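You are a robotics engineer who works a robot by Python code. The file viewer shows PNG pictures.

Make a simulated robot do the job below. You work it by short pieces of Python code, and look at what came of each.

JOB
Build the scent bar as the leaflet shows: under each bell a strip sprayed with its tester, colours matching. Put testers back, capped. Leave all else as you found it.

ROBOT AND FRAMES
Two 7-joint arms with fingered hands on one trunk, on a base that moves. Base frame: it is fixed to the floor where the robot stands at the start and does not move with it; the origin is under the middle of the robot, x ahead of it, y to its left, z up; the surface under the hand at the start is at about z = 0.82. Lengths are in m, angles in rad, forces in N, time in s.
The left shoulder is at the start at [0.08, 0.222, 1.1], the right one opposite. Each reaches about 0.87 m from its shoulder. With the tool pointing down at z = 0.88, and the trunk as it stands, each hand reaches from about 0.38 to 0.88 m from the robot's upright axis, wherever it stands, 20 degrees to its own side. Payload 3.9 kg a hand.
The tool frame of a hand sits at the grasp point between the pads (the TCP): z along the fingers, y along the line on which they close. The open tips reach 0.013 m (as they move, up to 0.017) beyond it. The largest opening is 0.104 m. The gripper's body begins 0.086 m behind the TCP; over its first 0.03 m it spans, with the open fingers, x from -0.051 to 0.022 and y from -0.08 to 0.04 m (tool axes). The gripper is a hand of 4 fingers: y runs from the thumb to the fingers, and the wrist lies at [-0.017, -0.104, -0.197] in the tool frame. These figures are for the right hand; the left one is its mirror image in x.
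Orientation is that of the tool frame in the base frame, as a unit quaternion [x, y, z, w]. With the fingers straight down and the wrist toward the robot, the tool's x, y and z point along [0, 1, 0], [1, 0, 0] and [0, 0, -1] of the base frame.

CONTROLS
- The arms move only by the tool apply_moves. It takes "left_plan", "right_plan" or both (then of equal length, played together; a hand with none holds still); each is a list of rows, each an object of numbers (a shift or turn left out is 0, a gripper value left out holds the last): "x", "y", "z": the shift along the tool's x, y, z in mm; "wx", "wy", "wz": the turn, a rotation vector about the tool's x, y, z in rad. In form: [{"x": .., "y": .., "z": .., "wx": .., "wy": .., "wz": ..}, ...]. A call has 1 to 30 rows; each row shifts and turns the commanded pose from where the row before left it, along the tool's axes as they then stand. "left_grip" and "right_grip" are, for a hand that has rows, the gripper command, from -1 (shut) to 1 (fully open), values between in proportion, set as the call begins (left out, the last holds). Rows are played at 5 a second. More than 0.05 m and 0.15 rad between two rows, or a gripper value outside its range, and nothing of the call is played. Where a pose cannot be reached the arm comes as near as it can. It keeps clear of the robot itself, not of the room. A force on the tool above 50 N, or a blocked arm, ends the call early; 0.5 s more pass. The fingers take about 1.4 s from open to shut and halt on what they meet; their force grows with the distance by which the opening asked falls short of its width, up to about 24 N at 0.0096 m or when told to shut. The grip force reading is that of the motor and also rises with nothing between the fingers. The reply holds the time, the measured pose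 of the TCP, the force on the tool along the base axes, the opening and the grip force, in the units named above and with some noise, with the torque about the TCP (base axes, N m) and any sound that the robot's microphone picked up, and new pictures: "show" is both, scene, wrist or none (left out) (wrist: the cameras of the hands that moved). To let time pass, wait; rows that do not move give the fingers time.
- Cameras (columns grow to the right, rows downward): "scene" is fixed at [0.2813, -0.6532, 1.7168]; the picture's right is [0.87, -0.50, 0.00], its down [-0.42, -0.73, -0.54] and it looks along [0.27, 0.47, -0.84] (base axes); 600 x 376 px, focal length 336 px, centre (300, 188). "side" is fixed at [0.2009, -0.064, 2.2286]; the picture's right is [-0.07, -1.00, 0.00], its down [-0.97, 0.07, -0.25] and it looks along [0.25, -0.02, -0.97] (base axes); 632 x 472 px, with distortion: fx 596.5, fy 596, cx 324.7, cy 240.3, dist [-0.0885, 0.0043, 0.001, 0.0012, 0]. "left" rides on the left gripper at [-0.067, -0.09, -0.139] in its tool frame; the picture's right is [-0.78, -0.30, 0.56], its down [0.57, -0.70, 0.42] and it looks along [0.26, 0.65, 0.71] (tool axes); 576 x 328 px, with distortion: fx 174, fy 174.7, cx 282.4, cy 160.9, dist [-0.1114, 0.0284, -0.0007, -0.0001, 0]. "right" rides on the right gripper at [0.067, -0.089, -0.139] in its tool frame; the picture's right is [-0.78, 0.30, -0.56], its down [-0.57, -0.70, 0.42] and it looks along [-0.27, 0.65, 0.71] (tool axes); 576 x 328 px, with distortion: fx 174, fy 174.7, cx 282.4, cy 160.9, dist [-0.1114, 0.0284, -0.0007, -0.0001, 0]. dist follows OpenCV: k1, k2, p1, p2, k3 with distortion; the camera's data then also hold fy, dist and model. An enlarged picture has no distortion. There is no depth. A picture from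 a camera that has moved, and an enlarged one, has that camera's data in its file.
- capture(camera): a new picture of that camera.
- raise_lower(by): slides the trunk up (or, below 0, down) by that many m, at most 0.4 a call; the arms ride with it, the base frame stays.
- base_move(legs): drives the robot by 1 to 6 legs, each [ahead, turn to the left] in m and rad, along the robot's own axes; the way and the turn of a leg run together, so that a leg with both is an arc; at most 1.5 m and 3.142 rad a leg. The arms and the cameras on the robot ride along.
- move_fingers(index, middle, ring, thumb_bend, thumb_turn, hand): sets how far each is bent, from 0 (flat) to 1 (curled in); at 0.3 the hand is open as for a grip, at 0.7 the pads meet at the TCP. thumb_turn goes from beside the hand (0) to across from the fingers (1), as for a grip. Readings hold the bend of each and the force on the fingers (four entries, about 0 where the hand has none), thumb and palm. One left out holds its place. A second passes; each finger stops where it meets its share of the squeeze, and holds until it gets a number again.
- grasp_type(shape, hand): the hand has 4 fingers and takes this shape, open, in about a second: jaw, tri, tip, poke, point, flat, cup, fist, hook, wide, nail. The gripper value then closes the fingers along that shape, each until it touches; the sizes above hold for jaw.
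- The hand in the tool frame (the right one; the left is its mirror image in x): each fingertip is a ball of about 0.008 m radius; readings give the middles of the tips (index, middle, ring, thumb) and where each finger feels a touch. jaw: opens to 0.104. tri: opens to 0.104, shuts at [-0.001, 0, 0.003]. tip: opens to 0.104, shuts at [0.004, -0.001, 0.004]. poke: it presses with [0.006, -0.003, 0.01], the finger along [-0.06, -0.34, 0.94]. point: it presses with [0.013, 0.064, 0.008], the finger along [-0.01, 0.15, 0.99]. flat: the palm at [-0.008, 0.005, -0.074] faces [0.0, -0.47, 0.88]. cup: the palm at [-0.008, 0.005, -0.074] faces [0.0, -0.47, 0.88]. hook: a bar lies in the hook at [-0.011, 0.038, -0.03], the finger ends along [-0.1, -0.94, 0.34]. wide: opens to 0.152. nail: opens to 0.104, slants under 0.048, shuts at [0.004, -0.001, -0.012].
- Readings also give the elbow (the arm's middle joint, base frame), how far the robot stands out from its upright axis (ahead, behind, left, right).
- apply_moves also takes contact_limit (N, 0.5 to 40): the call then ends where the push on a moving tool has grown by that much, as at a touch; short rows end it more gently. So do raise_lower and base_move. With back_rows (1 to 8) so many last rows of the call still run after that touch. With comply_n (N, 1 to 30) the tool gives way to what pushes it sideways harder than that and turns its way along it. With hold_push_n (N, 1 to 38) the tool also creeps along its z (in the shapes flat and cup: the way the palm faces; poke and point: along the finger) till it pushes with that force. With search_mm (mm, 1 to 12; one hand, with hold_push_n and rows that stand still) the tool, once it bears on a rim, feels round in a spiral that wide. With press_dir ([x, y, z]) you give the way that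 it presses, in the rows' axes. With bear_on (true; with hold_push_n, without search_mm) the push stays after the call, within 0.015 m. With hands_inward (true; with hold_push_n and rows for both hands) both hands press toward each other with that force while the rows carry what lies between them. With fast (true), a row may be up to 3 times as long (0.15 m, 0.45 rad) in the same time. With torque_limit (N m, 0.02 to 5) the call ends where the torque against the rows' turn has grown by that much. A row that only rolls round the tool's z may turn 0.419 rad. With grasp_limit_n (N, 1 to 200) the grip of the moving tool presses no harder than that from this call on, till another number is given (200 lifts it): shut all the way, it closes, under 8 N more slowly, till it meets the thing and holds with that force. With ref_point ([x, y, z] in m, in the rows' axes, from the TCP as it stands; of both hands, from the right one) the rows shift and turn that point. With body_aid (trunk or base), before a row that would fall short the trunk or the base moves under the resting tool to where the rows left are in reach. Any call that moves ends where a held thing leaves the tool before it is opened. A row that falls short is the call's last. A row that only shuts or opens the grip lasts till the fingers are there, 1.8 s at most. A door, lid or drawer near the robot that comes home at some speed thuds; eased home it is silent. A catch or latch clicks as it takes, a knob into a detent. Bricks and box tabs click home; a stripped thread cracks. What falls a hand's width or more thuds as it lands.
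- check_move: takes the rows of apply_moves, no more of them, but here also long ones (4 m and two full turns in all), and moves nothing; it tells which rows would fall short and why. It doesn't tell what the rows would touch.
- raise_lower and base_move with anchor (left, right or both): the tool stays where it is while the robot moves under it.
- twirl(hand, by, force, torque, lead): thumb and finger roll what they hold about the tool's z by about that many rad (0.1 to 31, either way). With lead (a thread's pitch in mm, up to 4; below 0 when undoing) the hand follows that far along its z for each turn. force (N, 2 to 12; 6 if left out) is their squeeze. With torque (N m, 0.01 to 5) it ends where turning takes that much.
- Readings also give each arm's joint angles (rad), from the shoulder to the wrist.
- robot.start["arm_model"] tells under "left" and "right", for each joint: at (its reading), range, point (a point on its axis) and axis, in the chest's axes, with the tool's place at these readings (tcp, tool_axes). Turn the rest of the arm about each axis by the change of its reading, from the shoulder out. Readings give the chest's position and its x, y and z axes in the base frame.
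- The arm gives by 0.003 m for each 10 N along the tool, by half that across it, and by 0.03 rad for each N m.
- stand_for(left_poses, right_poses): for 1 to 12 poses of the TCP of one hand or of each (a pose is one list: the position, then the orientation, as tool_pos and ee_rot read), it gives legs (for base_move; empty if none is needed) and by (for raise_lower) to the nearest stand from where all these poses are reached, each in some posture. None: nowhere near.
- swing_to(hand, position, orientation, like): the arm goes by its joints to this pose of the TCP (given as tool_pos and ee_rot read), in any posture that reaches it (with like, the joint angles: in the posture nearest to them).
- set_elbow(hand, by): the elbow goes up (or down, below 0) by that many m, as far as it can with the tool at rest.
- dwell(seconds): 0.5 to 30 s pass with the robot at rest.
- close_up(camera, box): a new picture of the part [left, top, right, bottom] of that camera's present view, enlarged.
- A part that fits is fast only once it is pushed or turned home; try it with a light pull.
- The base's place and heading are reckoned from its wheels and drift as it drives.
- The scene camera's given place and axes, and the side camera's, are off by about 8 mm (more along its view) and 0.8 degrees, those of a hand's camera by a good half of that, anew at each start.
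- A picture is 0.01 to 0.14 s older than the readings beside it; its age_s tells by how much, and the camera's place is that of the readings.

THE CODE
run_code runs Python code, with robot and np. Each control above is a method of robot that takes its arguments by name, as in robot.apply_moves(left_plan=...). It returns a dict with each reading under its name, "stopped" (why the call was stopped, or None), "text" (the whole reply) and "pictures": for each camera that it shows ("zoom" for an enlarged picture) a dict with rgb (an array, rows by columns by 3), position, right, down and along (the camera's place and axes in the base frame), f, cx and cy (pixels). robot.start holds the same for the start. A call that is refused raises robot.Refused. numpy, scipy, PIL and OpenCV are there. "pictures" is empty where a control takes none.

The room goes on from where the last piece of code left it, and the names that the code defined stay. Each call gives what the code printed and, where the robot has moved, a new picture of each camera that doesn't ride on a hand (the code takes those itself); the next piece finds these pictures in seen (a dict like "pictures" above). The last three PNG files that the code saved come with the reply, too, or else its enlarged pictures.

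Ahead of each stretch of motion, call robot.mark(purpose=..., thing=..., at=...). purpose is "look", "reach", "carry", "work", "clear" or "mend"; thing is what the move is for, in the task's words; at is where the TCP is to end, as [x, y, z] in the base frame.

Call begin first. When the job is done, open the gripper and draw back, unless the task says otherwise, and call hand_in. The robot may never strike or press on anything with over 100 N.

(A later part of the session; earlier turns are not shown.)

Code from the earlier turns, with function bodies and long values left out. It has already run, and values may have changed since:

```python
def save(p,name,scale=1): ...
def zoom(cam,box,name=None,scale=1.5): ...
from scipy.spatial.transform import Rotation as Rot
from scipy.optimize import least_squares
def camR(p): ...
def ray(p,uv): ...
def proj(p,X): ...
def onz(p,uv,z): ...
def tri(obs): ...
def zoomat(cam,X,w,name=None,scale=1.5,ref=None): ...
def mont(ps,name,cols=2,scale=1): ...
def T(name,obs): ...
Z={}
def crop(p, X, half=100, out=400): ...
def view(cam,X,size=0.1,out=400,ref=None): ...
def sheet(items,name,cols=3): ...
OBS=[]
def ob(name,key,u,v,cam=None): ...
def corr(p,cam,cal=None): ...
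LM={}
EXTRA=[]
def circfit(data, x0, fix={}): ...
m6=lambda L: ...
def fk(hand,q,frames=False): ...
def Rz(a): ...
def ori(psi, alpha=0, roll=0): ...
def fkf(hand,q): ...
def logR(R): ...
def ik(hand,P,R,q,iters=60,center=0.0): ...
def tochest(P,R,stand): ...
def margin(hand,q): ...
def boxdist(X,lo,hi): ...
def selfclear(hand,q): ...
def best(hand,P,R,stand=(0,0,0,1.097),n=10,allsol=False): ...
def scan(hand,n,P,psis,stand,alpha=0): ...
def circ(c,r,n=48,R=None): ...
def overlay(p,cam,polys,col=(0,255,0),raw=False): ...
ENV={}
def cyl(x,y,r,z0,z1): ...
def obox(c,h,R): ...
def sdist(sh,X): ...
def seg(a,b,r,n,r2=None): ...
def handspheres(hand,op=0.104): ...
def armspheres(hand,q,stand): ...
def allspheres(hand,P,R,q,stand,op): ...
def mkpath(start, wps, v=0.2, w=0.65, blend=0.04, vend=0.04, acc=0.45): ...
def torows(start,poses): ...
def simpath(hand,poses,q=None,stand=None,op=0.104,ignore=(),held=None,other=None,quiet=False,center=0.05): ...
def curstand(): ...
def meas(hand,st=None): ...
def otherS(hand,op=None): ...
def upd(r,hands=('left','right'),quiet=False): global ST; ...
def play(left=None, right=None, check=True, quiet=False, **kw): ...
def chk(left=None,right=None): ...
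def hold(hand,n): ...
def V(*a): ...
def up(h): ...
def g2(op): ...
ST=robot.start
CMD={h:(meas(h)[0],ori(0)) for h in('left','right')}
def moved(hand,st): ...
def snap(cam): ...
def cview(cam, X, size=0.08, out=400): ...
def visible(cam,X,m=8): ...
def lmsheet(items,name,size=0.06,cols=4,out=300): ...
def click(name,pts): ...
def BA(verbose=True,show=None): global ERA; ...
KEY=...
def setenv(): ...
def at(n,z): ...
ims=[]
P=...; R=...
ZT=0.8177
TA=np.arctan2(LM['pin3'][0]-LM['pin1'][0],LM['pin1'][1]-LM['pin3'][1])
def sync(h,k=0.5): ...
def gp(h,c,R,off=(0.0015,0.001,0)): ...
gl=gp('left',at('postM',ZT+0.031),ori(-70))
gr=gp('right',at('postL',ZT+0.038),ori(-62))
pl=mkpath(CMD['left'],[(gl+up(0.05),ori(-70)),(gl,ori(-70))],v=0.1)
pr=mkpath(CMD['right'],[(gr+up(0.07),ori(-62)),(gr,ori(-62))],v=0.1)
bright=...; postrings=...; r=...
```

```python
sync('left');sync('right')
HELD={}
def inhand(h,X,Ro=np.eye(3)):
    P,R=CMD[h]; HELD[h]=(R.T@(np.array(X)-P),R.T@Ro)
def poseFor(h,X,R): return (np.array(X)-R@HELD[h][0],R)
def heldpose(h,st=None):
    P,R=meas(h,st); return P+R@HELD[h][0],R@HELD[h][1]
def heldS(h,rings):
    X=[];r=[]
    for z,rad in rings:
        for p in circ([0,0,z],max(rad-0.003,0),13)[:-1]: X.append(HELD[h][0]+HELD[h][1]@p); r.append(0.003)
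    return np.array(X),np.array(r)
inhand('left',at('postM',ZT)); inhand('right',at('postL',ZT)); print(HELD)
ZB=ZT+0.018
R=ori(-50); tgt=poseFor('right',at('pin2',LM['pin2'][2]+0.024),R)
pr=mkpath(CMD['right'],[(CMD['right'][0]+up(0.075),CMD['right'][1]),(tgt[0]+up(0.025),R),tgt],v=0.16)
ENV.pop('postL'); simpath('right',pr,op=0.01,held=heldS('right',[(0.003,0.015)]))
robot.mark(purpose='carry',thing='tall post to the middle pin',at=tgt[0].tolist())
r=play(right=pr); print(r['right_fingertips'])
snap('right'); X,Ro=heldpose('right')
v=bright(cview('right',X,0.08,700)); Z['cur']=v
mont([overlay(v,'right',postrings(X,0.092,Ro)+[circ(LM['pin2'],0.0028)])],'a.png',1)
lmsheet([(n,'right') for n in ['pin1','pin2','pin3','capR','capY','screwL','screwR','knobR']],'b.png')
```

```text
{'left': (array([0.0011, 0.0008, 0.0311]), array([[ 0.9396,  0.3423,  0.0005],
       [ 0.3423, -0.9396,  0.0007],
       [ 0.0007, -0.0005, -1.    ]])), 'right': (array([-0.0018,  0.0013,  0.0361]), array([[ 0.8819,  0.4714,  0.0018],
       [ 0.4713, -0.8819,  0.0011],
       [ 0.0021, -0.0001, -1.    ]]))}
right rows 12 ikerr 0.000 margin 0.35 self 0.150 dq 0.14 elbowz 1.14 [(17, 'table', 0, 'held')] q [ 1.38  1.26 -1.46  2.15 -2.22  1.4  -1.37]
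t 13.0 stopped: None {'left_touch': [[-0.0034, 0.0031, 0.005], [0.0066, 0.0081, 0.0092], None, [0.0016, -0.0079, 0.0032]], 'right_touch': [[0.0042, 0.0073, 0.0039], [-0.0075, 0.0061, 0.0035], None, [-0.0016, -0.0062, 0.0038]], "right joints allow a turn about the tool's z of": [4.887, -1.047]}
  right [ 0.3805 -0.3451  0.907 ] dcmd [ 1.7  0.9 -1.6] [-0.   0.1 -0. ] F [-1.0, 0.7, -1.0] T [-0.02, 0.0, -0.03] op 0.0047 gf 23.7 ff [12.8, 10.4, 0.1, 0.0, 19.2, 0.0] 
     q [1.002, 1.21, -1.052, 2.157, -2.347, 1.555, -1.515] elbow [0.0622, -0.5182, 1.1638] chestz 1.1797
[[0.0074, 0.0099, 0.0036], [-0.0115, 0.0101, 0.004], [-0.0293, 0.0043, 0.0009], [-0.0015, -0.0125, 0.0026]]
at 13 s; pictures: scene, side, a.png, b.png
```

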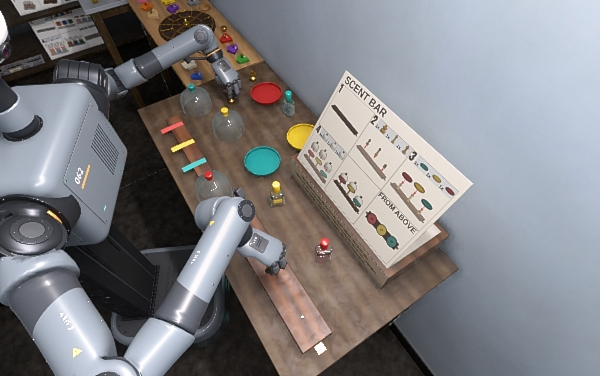

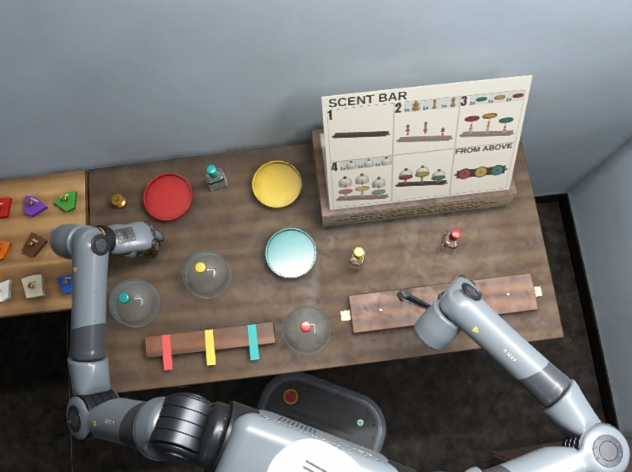

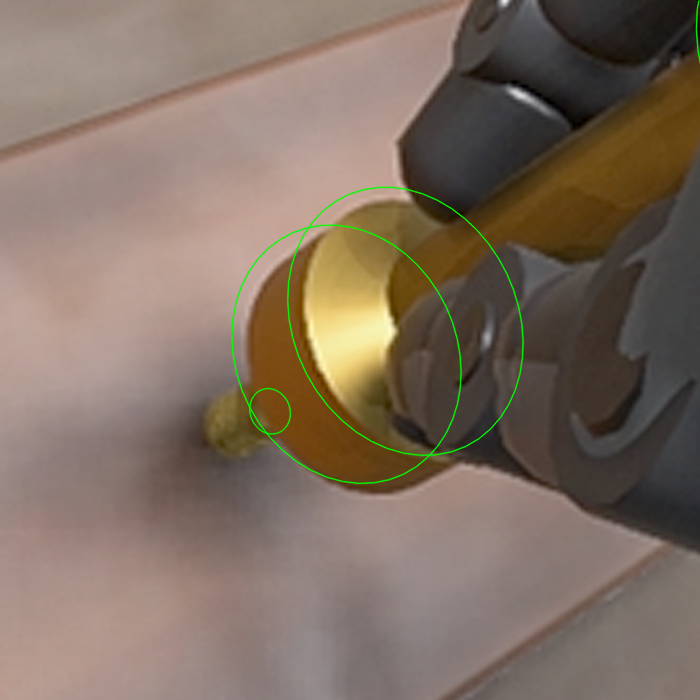

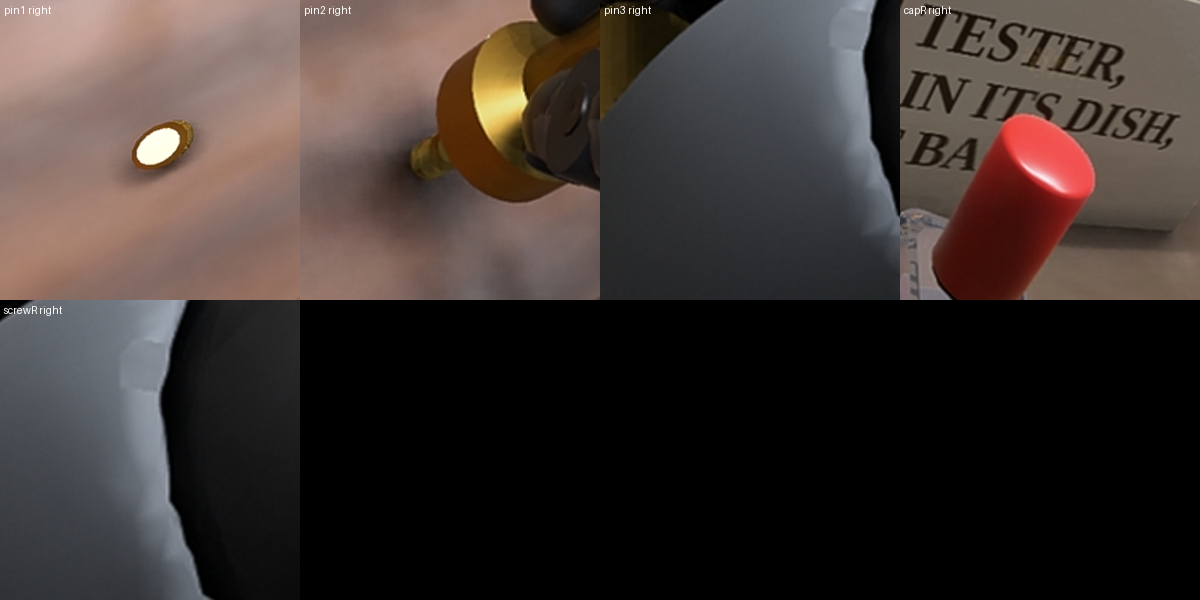

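```python
snap('scene'); snap('side')
X,Ro=heldpose('right')
va=bright(cview('right',X+up(0.05),0.1,700)); vb=bright(cview('scene',X+up(0.03),0.14,700))
mont([overlay(va,'right',postrings(X,0.092,Ro)),overlay(vb,'scene',postrings(X,0.092,Ro)+[circ(LM['pin2'],0.0028)])],'a.png',2)
```

```text
at 13 s; pictures: a.png
```

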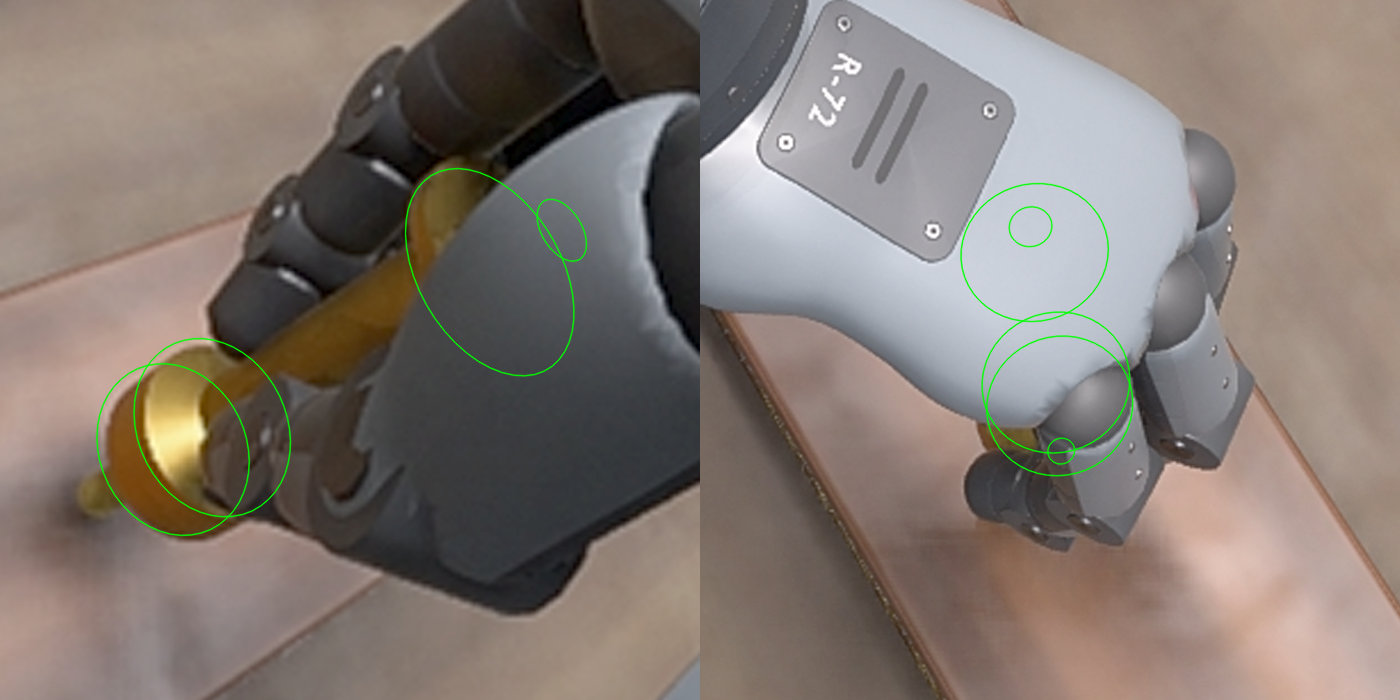

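```python
P,R=meas('right')
v1=bright(cview('right',X+up(0.006),0.045,700),0.6); v2=bright(cview('right',X+up(0.08)+R@V(0.005,0.008,0),0.045,700),0.5)
mont([v1,v2],'a.png',2)
```

```text
at 13 s; pictures: a.png
```

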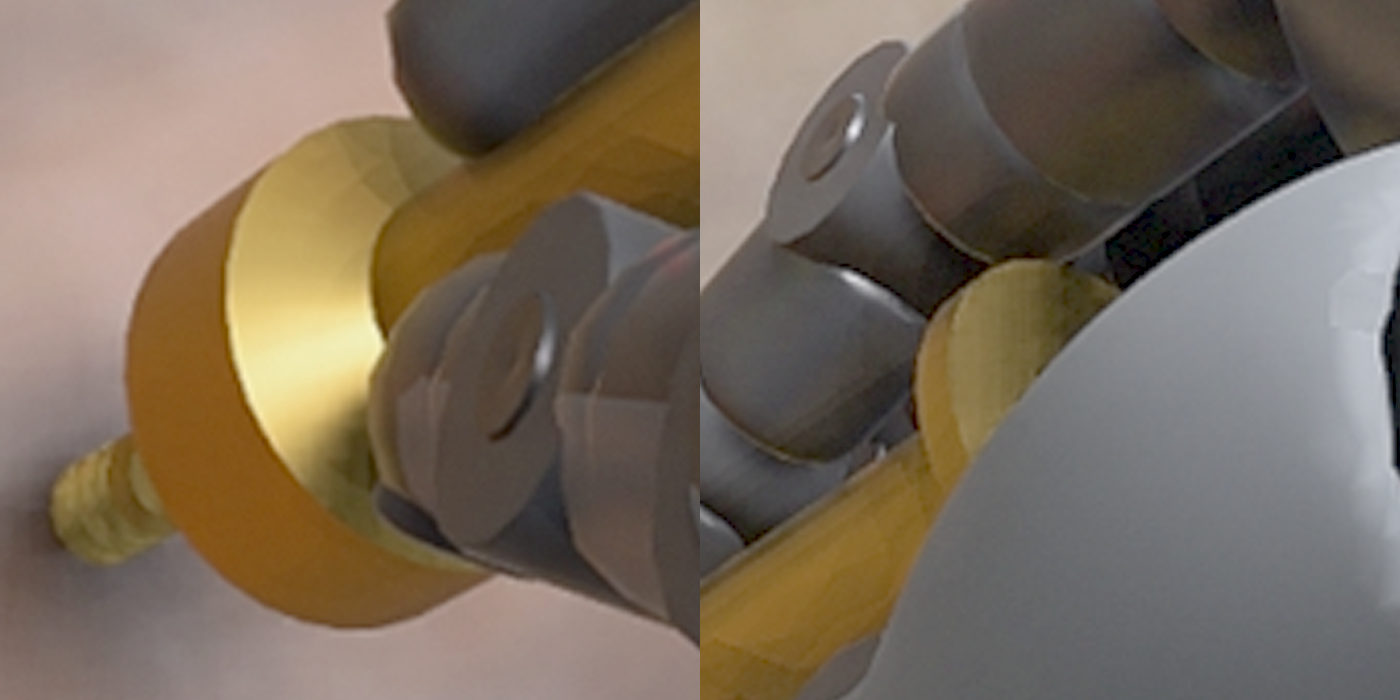

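```python
a=bright(cview('right',LM['pin2']-up(0.008),0.02,600),0.6); snap('scene'); b=bright(cview('scene',LM['pin1']-up(0.005),0.025,600),0.8); c=bright(cview('scene',LM['pin3']-up(0.005),0.025,600),0.8)
print(a['f'])
mont([a,b,c],'a.png',3)
z=zoom('right',[0,0,300,170],'b.png',2)
z=zoom('side',[392,112,460,150],'c.png',2)
```

```text
6961.1482774450715
at 13 s; pictures: a.png, b.png, c.png
```

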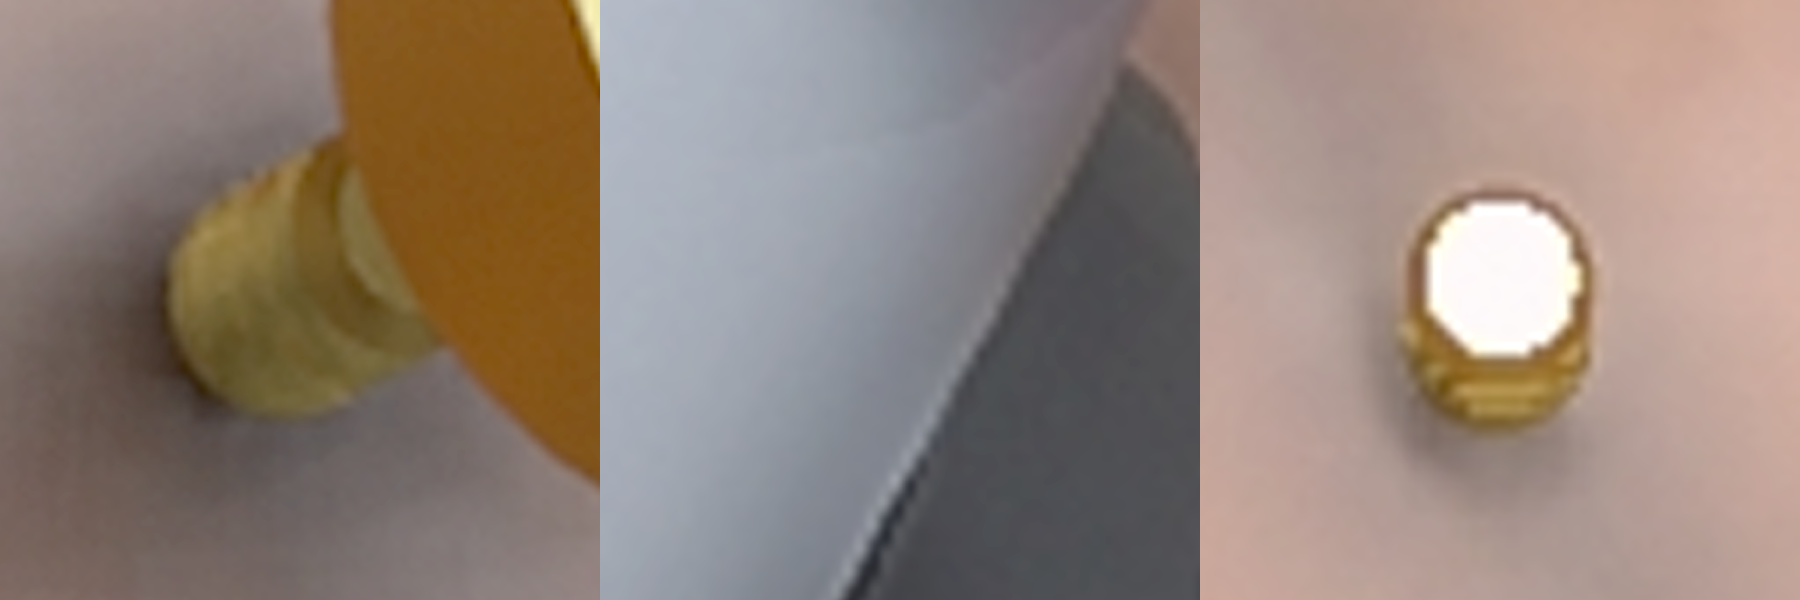

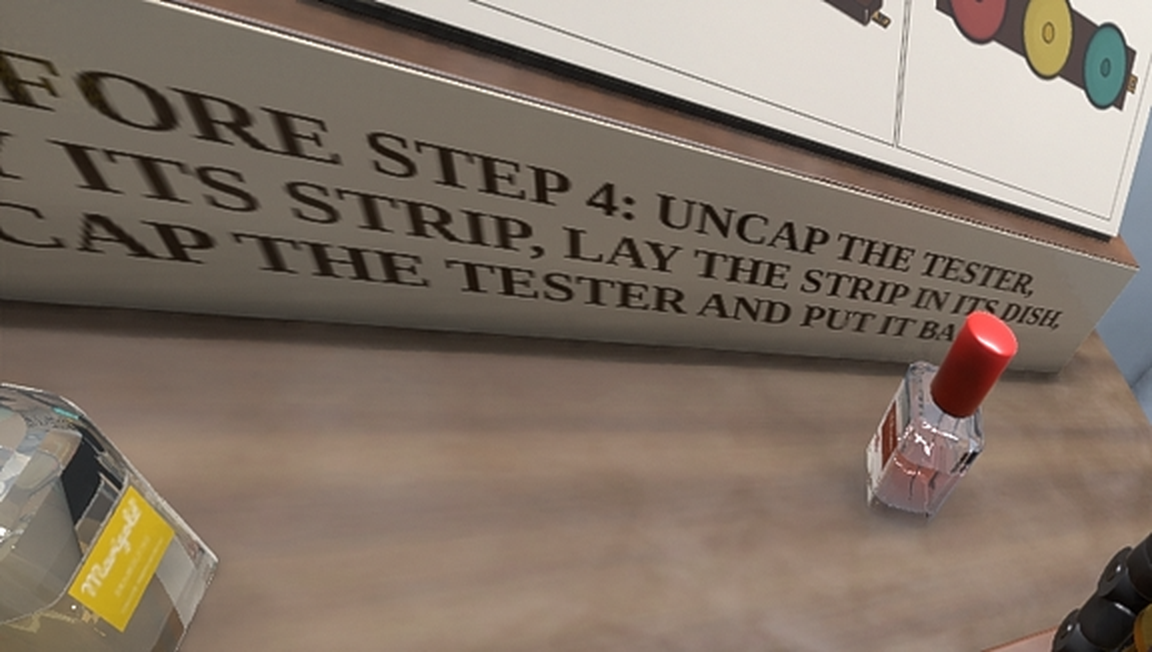

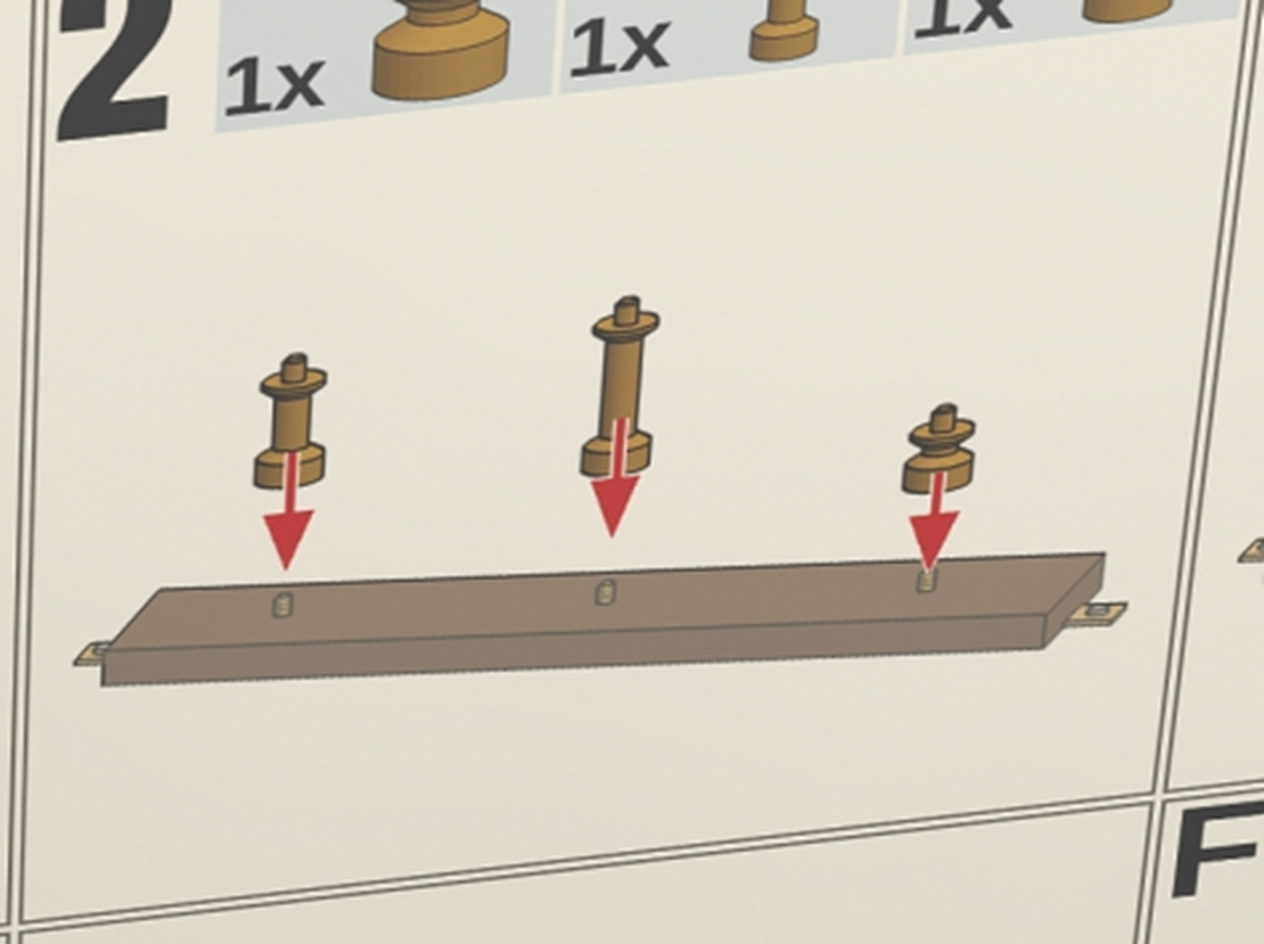

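```python
def ringfit(data,X0,R0,sp=0.004,sr=0.1,sz=None):
    # data: list of (pic,cam,z,r,[uv]); fit base point and axis of a round thing
    def res(x):
        Ro=Rot.from_rotvec([x[3],x[4],0]).as_matrix()@R0; X=X0+x[:3]; a=Ro[:,2]; r=[]
        for p,cam,z,rad,uvs in data:
            q=corr(p,cam); C=circ(X+a*z,rad,721,Ro); uv=proj(q,C); sc_=np.linalg.norm(X+a*z-q['position'])/q['f']
            for u in uvs:
                d=np.linalg.norm(uv-u,axis=1); i=min(d.argmin(),719); t=uv[i+1]-uv[i]; n=np.array([t[1],-t[0]])/np.linalg.norm(t)
                r.append((np.array(u)-uv[i])@n*sc_/0.00025)
        return np.concatenate([r,x[:2]/sp,[x[2]/(sz or sp)],x[3:]/sr])
    s=least_squares(res,np.zeros(5),x_scale=[.001,.001,.001,.01,.01],diff_step=None); x=s.x; sd_=np.sqrt(np.diag(np.linalg.inv(s.jac.T@s.jac)))
    Ro=Rot.from_rotvec([x[3],x[4],0]).as_matrix()@R0
    print('shift mm',np.round(x[:3]*1000,1),'+-',np.round(sd_[:3]*1000,1),'axis lean deg',np.round(np.degrees(Ro[:2,2]),1),'+-',np.round(np.degrees(sd_[3:]),1),'rms mm %.2f'%(np.sqrt((s.fun[:-5]**2).mean())*0.25))
    return X0+x[:3],Ro
data=[(v1,'right',0,.015,[(126,365),(140,290),(145,465),(185,535),(250,597),(350,629)]),
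      (v1,'right',.013,.015,[(225,290),(240,205),(300,142),(370,116),(250,410),(310,495),(400,555)]),
      (v2,'right',.080,.014,[(247,345),(262,295),(325,259),(395,275),(268,445)])]
Xp,Rp=ringfit(data,X,Ro,sz=0.001)
mont([overlay(v1,'right',postrings(Xp,0.092,Rp)+[circ(LM['pin2'],0.0028),circ(at('pin2',ZB),0.004)]),overlay(v2,'right',postrings(Xp,0.092,Rp))],'a.png',2)
print(R.T@(Xp-P), R.T@Rp[:,2])
```

```text
shift mm [-2.2 -1.1 -0.4] +- [0.1 0.4 0.7] axis lean deg [ 2.9 -2.8] +- [0.4 0.2] rms mm 0.14
[-0.0042  0.0007  0.0365] [ 0.0045  0.0694 -0.9976]
at 13 s; pictures: a.png
```

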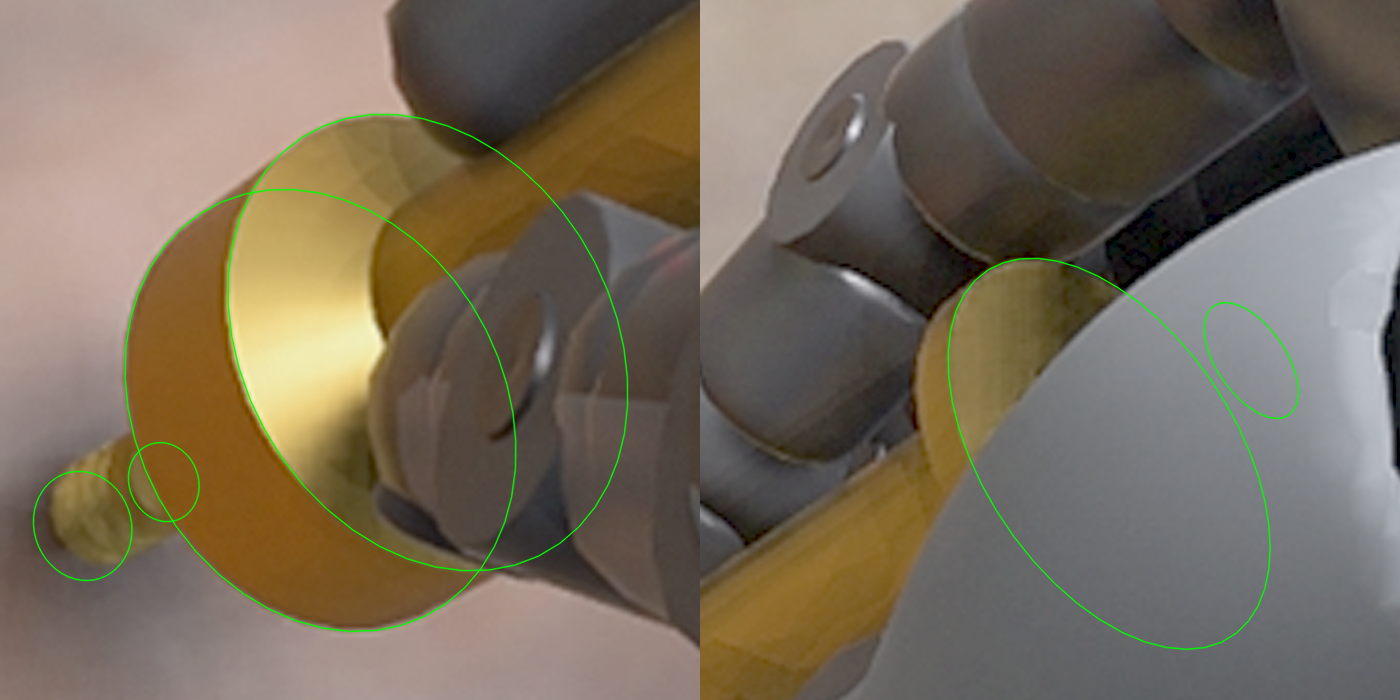

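```python
ZB=ZT+0.020
def setheld(h,X,Ro):
    P,R=meas(h); HELD[h]=(R.T@(X-P),R.T@Ro)
def upright(h,R):
    a=R@HELD[h][1][:,2]; w=np.cross(a,[0,0,1]); return Rot.from_rotvec(w/max(np.linalg.norm(w),1e-9)*np.arcsin(np.linalg.norm(w))).as_matrix()@R
setheld('right',Xp,Rp); sync('right',0.7)
R=upright('right',CMD['right'][1]); zt=LM['pin2'][2]
robot.mark(purpose='carry',thing='tall post onto the middle stud',at=poseFor('right',at('pin2',ZB+0.006),R)[0].tolist())
pr=mkpath(CMD['right'],[poseFor('right',at('pin2',zt+0.010),R),poseFor('right',at('pin2',zt+0.003),R)],v=0.05,blend=0.005)
r=play(right=pr); print('held',heldpose('right')[0]-LM['pin2'])
snap('right'); X,Ro=heldpose('right'); v1=bright(cview('right',X+up(0.006),0.045,600),0.6)
mont([overlay(v1,'right',postrings(X,0.092,Ro))],'a.png',1)
```

```text
t 14.0 stopped: None {'left_touch': [[-0.0031, 0.0031, 0.0047], [0.007, 0.0079, 0.0087], None, [0.0007, -0.0077, 0.0028]], 'right_touch': [[0.0042, 0.0063, 0.0038], [-0.0075, 0.0061, 0.0034], None, [-0.0005, -0.006, 0.001]], "right joints allow a turn about the tool's z of": [4.887, -1.047]}
  right [ 0.3794 -0.3442  0.889 ] dcmd [ 0.2 -1.2  1.2] [0.3 0.  0. ] F [0.2, 0.3, -2.5] T [-0.02, 0.02, 0.01] op 0.0054 gf 24.0 ff [13.6, 11.4, 0.0, 0.1, 20.7, 0.1] 
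     q [0.979, 1.182, -1.1, 2.189, -2.471, 1.564, -1.449] elbow [0.064, -0.5165, 1.1503] chestz 1.1797
held [ 0.0002 -0.001   0.0042]
at 14 s; pictures: scene, side, a.png
```

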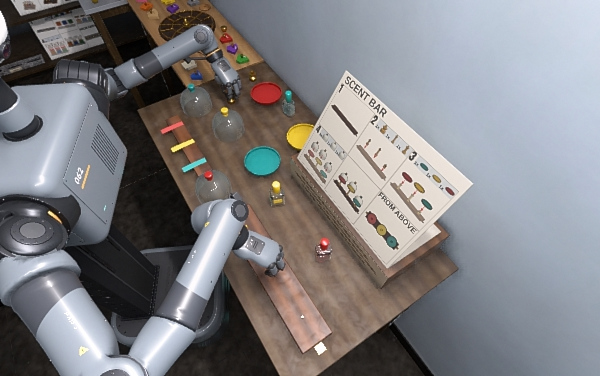

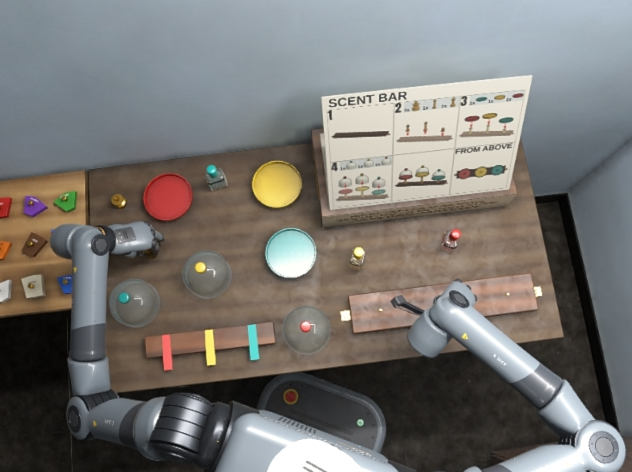

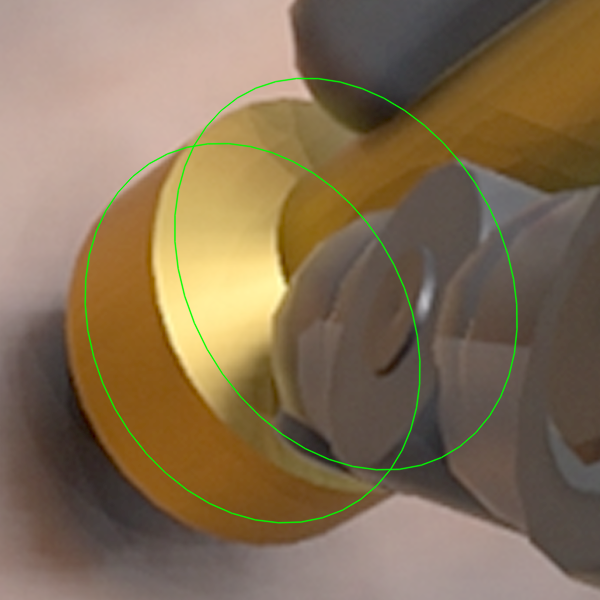

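```python
P,R=meas('right')
v2=bright(cview('right',X+up(0.078)+R@V(0.005,0.008,0),0.045,600),0.5)
data=[(v1,'right',0,.015,[(66,315),(80,250),(85,410),(130,480),(190,527),(265,544)]),
      (v1,'right',.013,.015,[(153,250),(168,170),(215,120),(285,98),(175,350),(230,432),(320,482)])]
Xq,Rq=ringfit(data,X,Ro,sz=0.003,sr=0.03)
print(Xq-LM['pin2'])
mont([overlay(v1,'right',postrings(Xq,0.092,Rq)),overlay(v2,'right',postrings(Xq,0.092,Rq))],'a.png',2)
```

```text
shift mm [-1.   1.4 -1.1] +- [0.3 0.9 1.4] axis lean deg [0.9 0.1] +- [0.8 0.9] rms mm 0.09
[-0.0007  0.0005  0.003 ]
at 14 s; pictures: a.png
```

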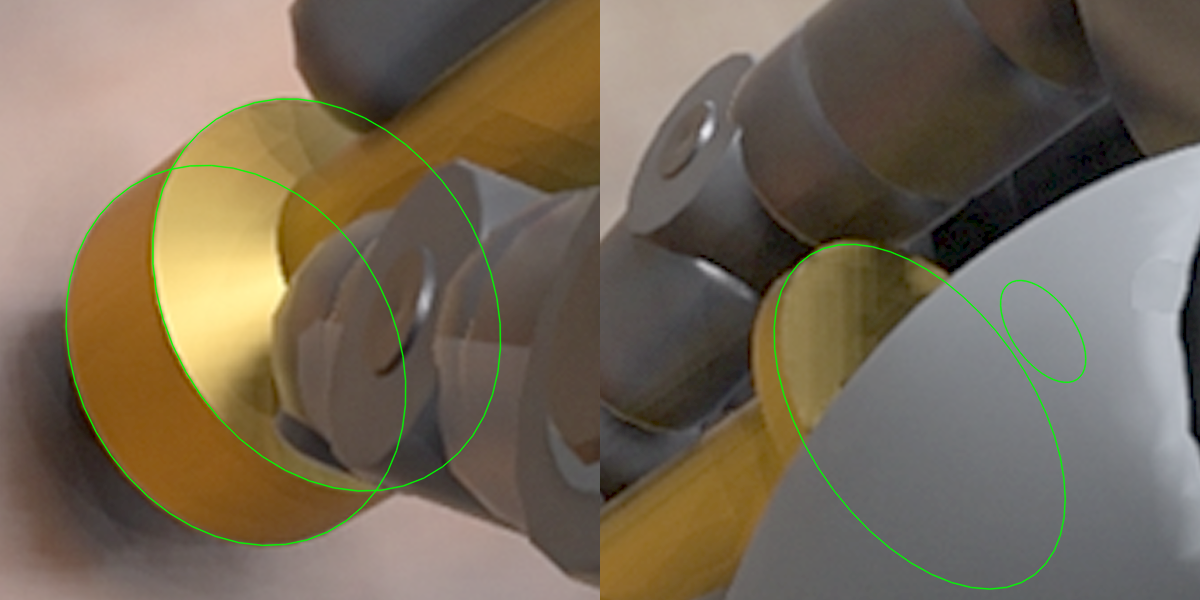

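```python
setheld('right',Xq,Rq); sync('right',0.6)
def line(h,d,step=0.002,R=None):
    P,R0_=CMD[h]; n=max(1,int(np.ceil(np.linalg.norm(d)/step-1e-6))); return [(P+np.array(d)*(k+1)/n,R0_) for k in range(n)]
def resync(h): CMD[h]=meas(h)
r=play(right=line('right',V(0.0003,0,-0.013),0.0015),contact_limit=5)
if r['stopped']: sync('right',1)
print('held',heldpose('right')[0]-LM['pin2'])
snap('right'); X,Ro=heldpose('right'); v1=bright(cview('right',X+up(0.006),0.055,600),0.6); v2=bright(cview('right',X+up(0.078)+R@V(0.005,0.008,0),0.045,600),0.5)
mont([overlay(v1,'right',postrings(X,0.092,Ro)),overlay(v2,'right',postrings(X,0.092,Ro))],'a.png',2)
```

```text
t 15.9 stopped: stopped in row 7 (right hand): the force on the tool changed by as much as was asked; the commanded pose now lies on the row's line, as far along as the tool got {'left_touch': [[-0.0047, 0.0024, 0.004], [0.0066, 0.0072, 0.0087], None, [0.0016, -0.0076, 0.0033]], 'right_touch': [[0.0037, 0.0071, 0.0039], [-0.0078, 0.0058, 0.0035], None, [-0.0011, -0.0057, 0.0028]], "right joints allow a turn about the tool's z of": [4.887, -1.047], 'stopped in row 7 (right hand)': "the force on the tool changed by as much as was asked; the commanded pose now lies on the row's line, as far along as the tool got"}
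  right [ 0.3796 -0.3425  0.8853] dcmd [-0.   1.2  9.8] [ 0.   0.2 -0.1] F [-0.3, 0.0, -1.0] T [-0.05, 0.01, -0.05] op 0.0057 gf 24.2 ff [13.9, 11.6, 0.1, 0.1, 20.5, 0.0] 
     q [0.974, 1.176, -1.108, 2.183, -2.484, 1.56, -1.443] elbow [0.0652, -0.5125, 1.1452] chestz 1.1796
held [-0.0007  0.0021 -0.0006]
at 16 s; pictures: scene, side, a.png
```

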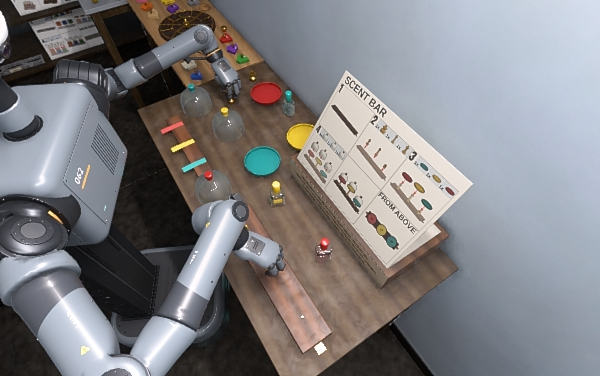

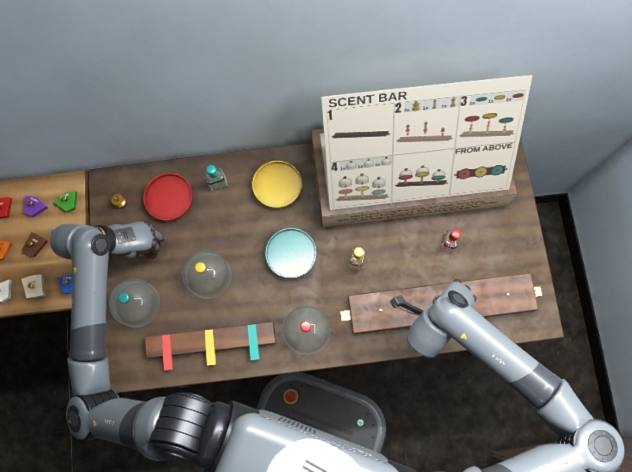

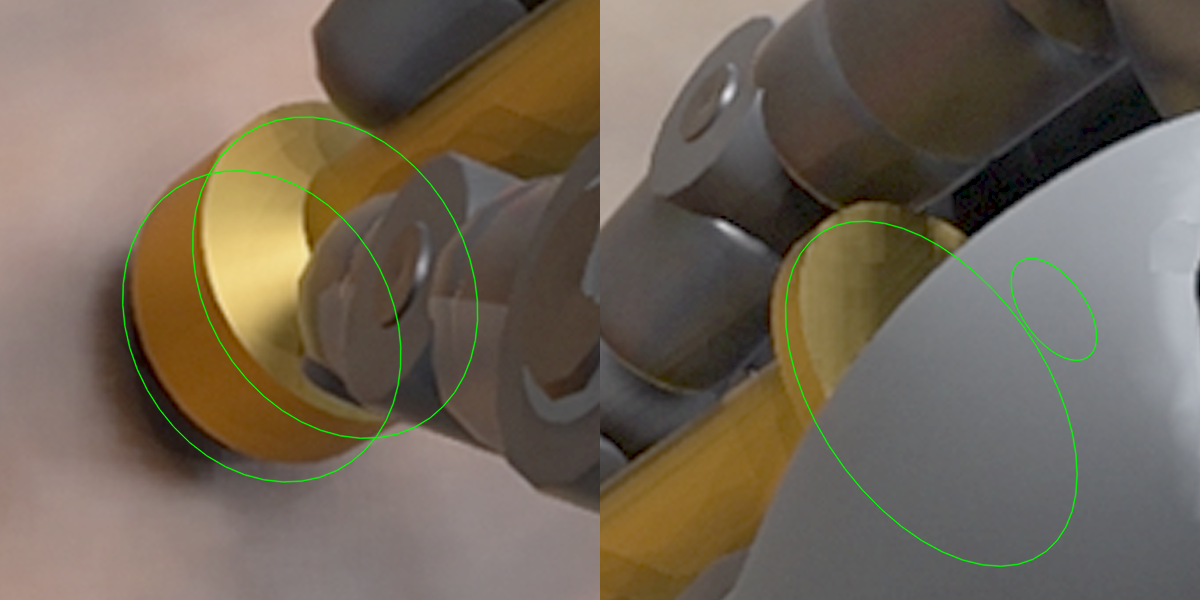

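```python
data=[(v1,'right',0,.015,[(132,280),(143,222),(148,355),(185,412),(240,452),(295,463)]),
      (v1,'right',.013,.015,[(202,222),(215,160),(255,118),(310,101),(220,305),(268,372),(340,413)]),
      (v2,'right',.080,.014,[(200,285),(213,235),(265,201),(330,215),(215,365)])]
Xq,Rq=ringfit(data,X,Ro,sz=0.003,sr=0.05); print(Xq-LM['pin2'])
Xr,Rr=ringfit(data,at('pin2',X[2]),Ro,sp=0.0002,sz=0.005,sr=0.05); print(Xr-LM['pin2'])
mont([overlay(v1,'right',postrings(Xq,0.092,Rq)),overlay(v2,'right',postrings(Xq,0.092,Rq))],'a.png',2)
```

```text
shift mm [ 1.1 -1.2  0.6] +- [0.2 0.5 0.9] axis lean deg [ 1.1 -0.2] +- [0.5 0.3] rms mm 0.06
[ 0.0004  0.0009 -0.0001]
shift mm [ 0.4  0.2 -0.7] +- [0.1 0.2 0.2] axis lean deg [ 1.5 -0.8] +- [0.2 0.2] rms mm 0.12
[ 0.0004  0.0002 -0.0013]
at 16 s; pictures: a.png
```

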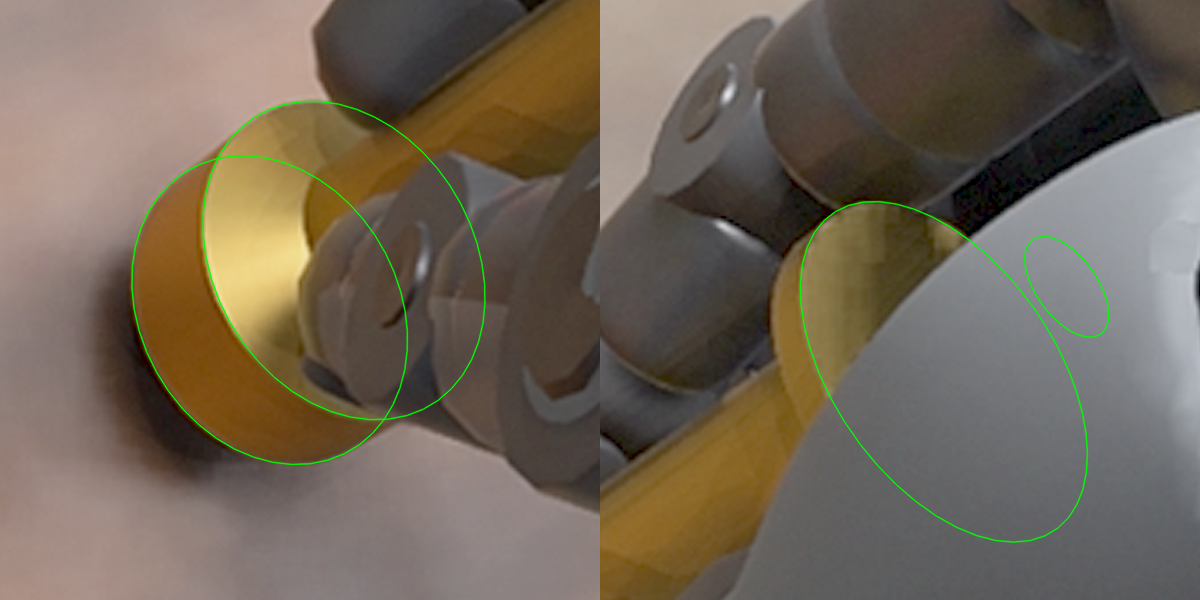

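```python
setheld('right',Xq,Rq)
def turnposes(h,c,ang,step=0.145,lead=0):
    P,R=CMD[h]; n=int(np.ceil(abs(ang)/step)); c=V(c[0],c[1],P[2])
    return [(c+Rz(-ang*(k+1)/n)@(P-c)-up(lead*ang*(k+1)/n/2/np.pi),Rz(-ang*(k+1)/n)@R) for k in range(n)]
pr=hold('right',2)+turnposes('right',LM['pin2']+V(0.0002,0.0005,0),2.6)
simpath('right',pr,op=0.01,ignore=['board'],other=otherS('right'))
chk(right=pr)
```

```text
right rows 20 ikerr 0.000 margin 0.15 self 0.132 dq 0.13 elbowz 1.16 [] q [ 1.49  0.83 -1.82  1.18 -0.95  1.74  0.44]
check: every row is in reach
at 16 s; pictures: scene, side
```

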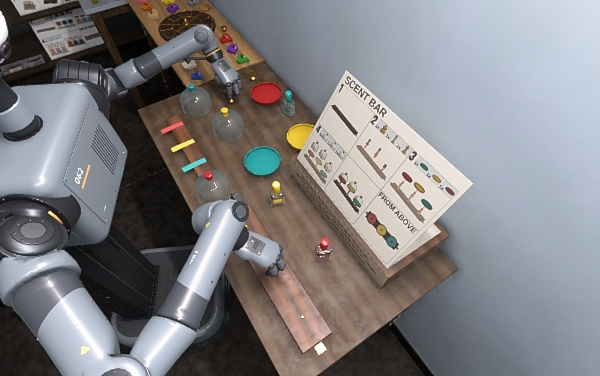

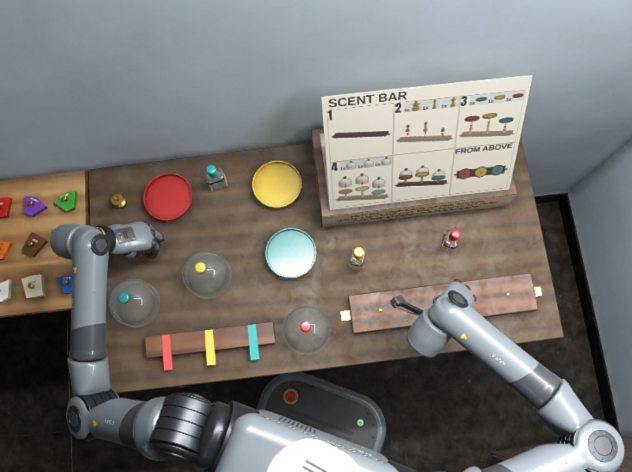

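```python
robot.mark(purpose='work',thing='screw the tall post onto its stud',at=pr[-1][0].tolist())
r=play(right=pr,hold_push_n=4,torque_limit=0.15)
print('held',heldpose('right')[0]-LM['pin2'])
snap('right'); X,Ro=heldpose('right'); P,R=meas('right'); v1=bright(cview('right',X+up(0.006),0.055,600),0.6); v2=bright(cview('right',X+up(0.078)+R@V(0.005,0.008,0),0.045,600),0.5)
mont([overlay(v1,'right',postrings(X,0.092,Ro)),overlay(v2,'right',postrings(X,0.092,Ro))],'a.png',2)
```

```text
t 20.3 stopped: None {'left_touch': [[-0.0032, 0.0027, 0.0038], [0.0059, 0.0073, 0.0101], None, [0.0009, -0.0081, 0.0027]], 'right_touch': [[0.0047, 0.0053, 0.0027], [-0.0079, 0.0065, 0.0041], None, [-0.0027, -0.0065, 0.0026]], "right joints allow a turn about the tool's z of": [2.443, -3.491]}
  right [ 0.3809 -0.35    0.8764] dcmd [ 0.9  2.7 -8.9] [-0.5 -0.1 -0. ] F [0.2, 5.2, 1.1] T [0.02, 0.04, 0.02] op 0.0057 gf 24.0 ff [14.7, 14.3, 0.0, 0.0, 18.6, 0.0] 
     q [1.155, 0.782, -1.267, 1.148, -1.353, 1.965, 0.545] elbow [0.1703, -0.4577, 1.1263] chestz 1.1805
held [ 0.0012  0.0024 -0.009 ]
at 20 s; pictures: scene, side, a.png
```

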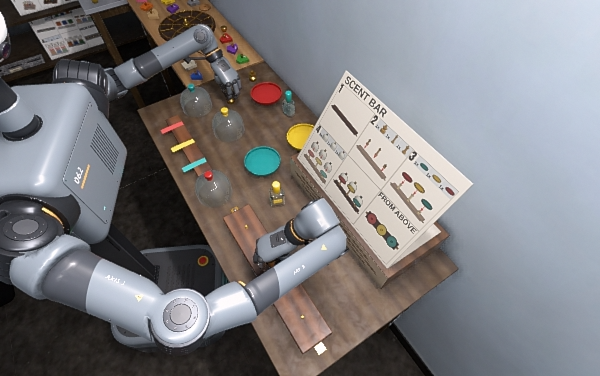

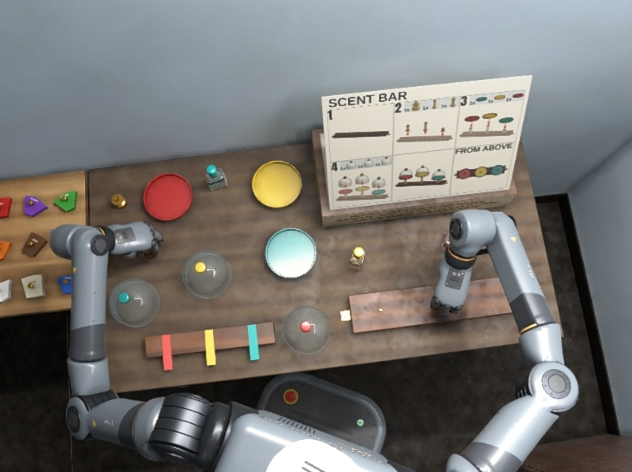

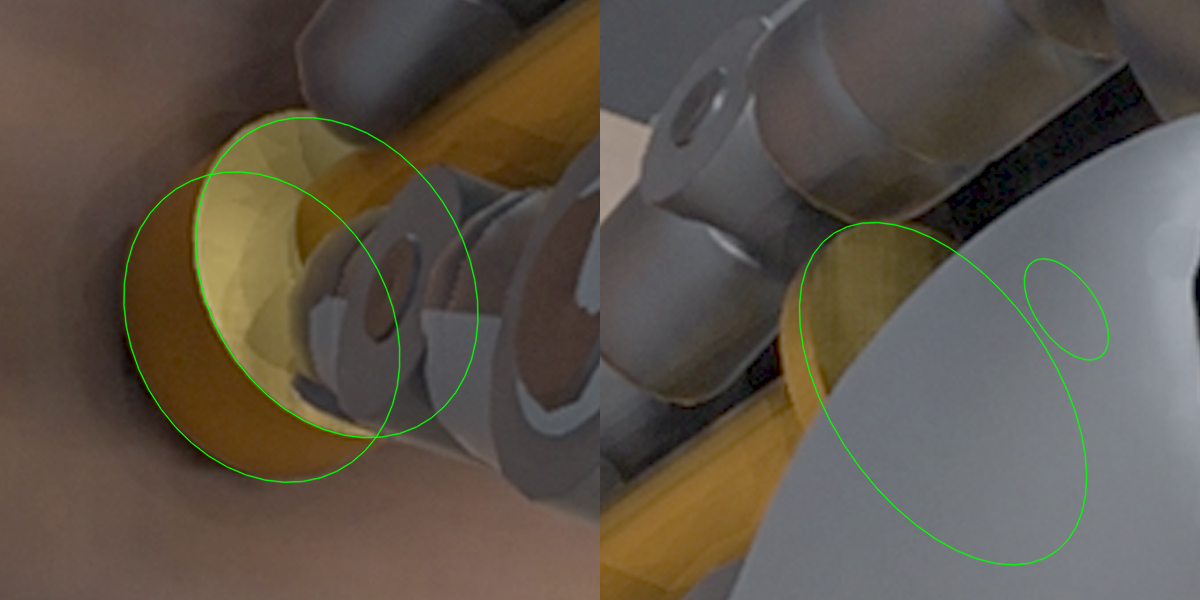

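```python
data=[(v1,'right',0,.015,[(124,290),(135,232),(140,365),(180,425),(235,465),(290,478)]),
      (v1,'right',.013,.015,[(195,232),(208,168),(248,125),(300,110),(212,315),(260,385),(330,424)]),
      (v2,'right',.080,.014,[(199,305),(212,255),(265,221),(330,232),(215,378)])]
Xq,Rq=ringfit(data,X,Ro,sz=0.003,sr=0.05); print(Xq-LM['pin2'])
Xr,Rr=ringfit(data,at('pin2',X[2]),Ro,sp=0.0002,sz=0.005,sr=0.05); print(Xr-LM['pin2'])
snap('scene'); a=bright(cview('scene',at('pin2',ZB+0.01),0.08,600),0.7)
mont([a,overlay(a,'scene',postrings(at('pin2',ZB),0.092))],'a.png',2)
lmsheet([(n,'right') for n in ['pin1','pin3','capR','capY','screwL','screwR','knobR','tabRb']],'b.png')
```

```text
shift mm [-0.4 -0.4  0.6] +- [0.4 0.4 0.9] axis lean deg [-0.6  0.1] +- [0.4 0.5] rms mm 0.11
[ 0.0008  0.0021 -0.0084]
shift mm [1.  1.  2.2] +- [0.1 0.2 0.4] axis lean deg [ 0.4 -0.2] +- [0.2 0.3] rms mm 0.29
[ 0.001   0.001  -0.0068]
at 20 s; pictures: a.png, b.png
```

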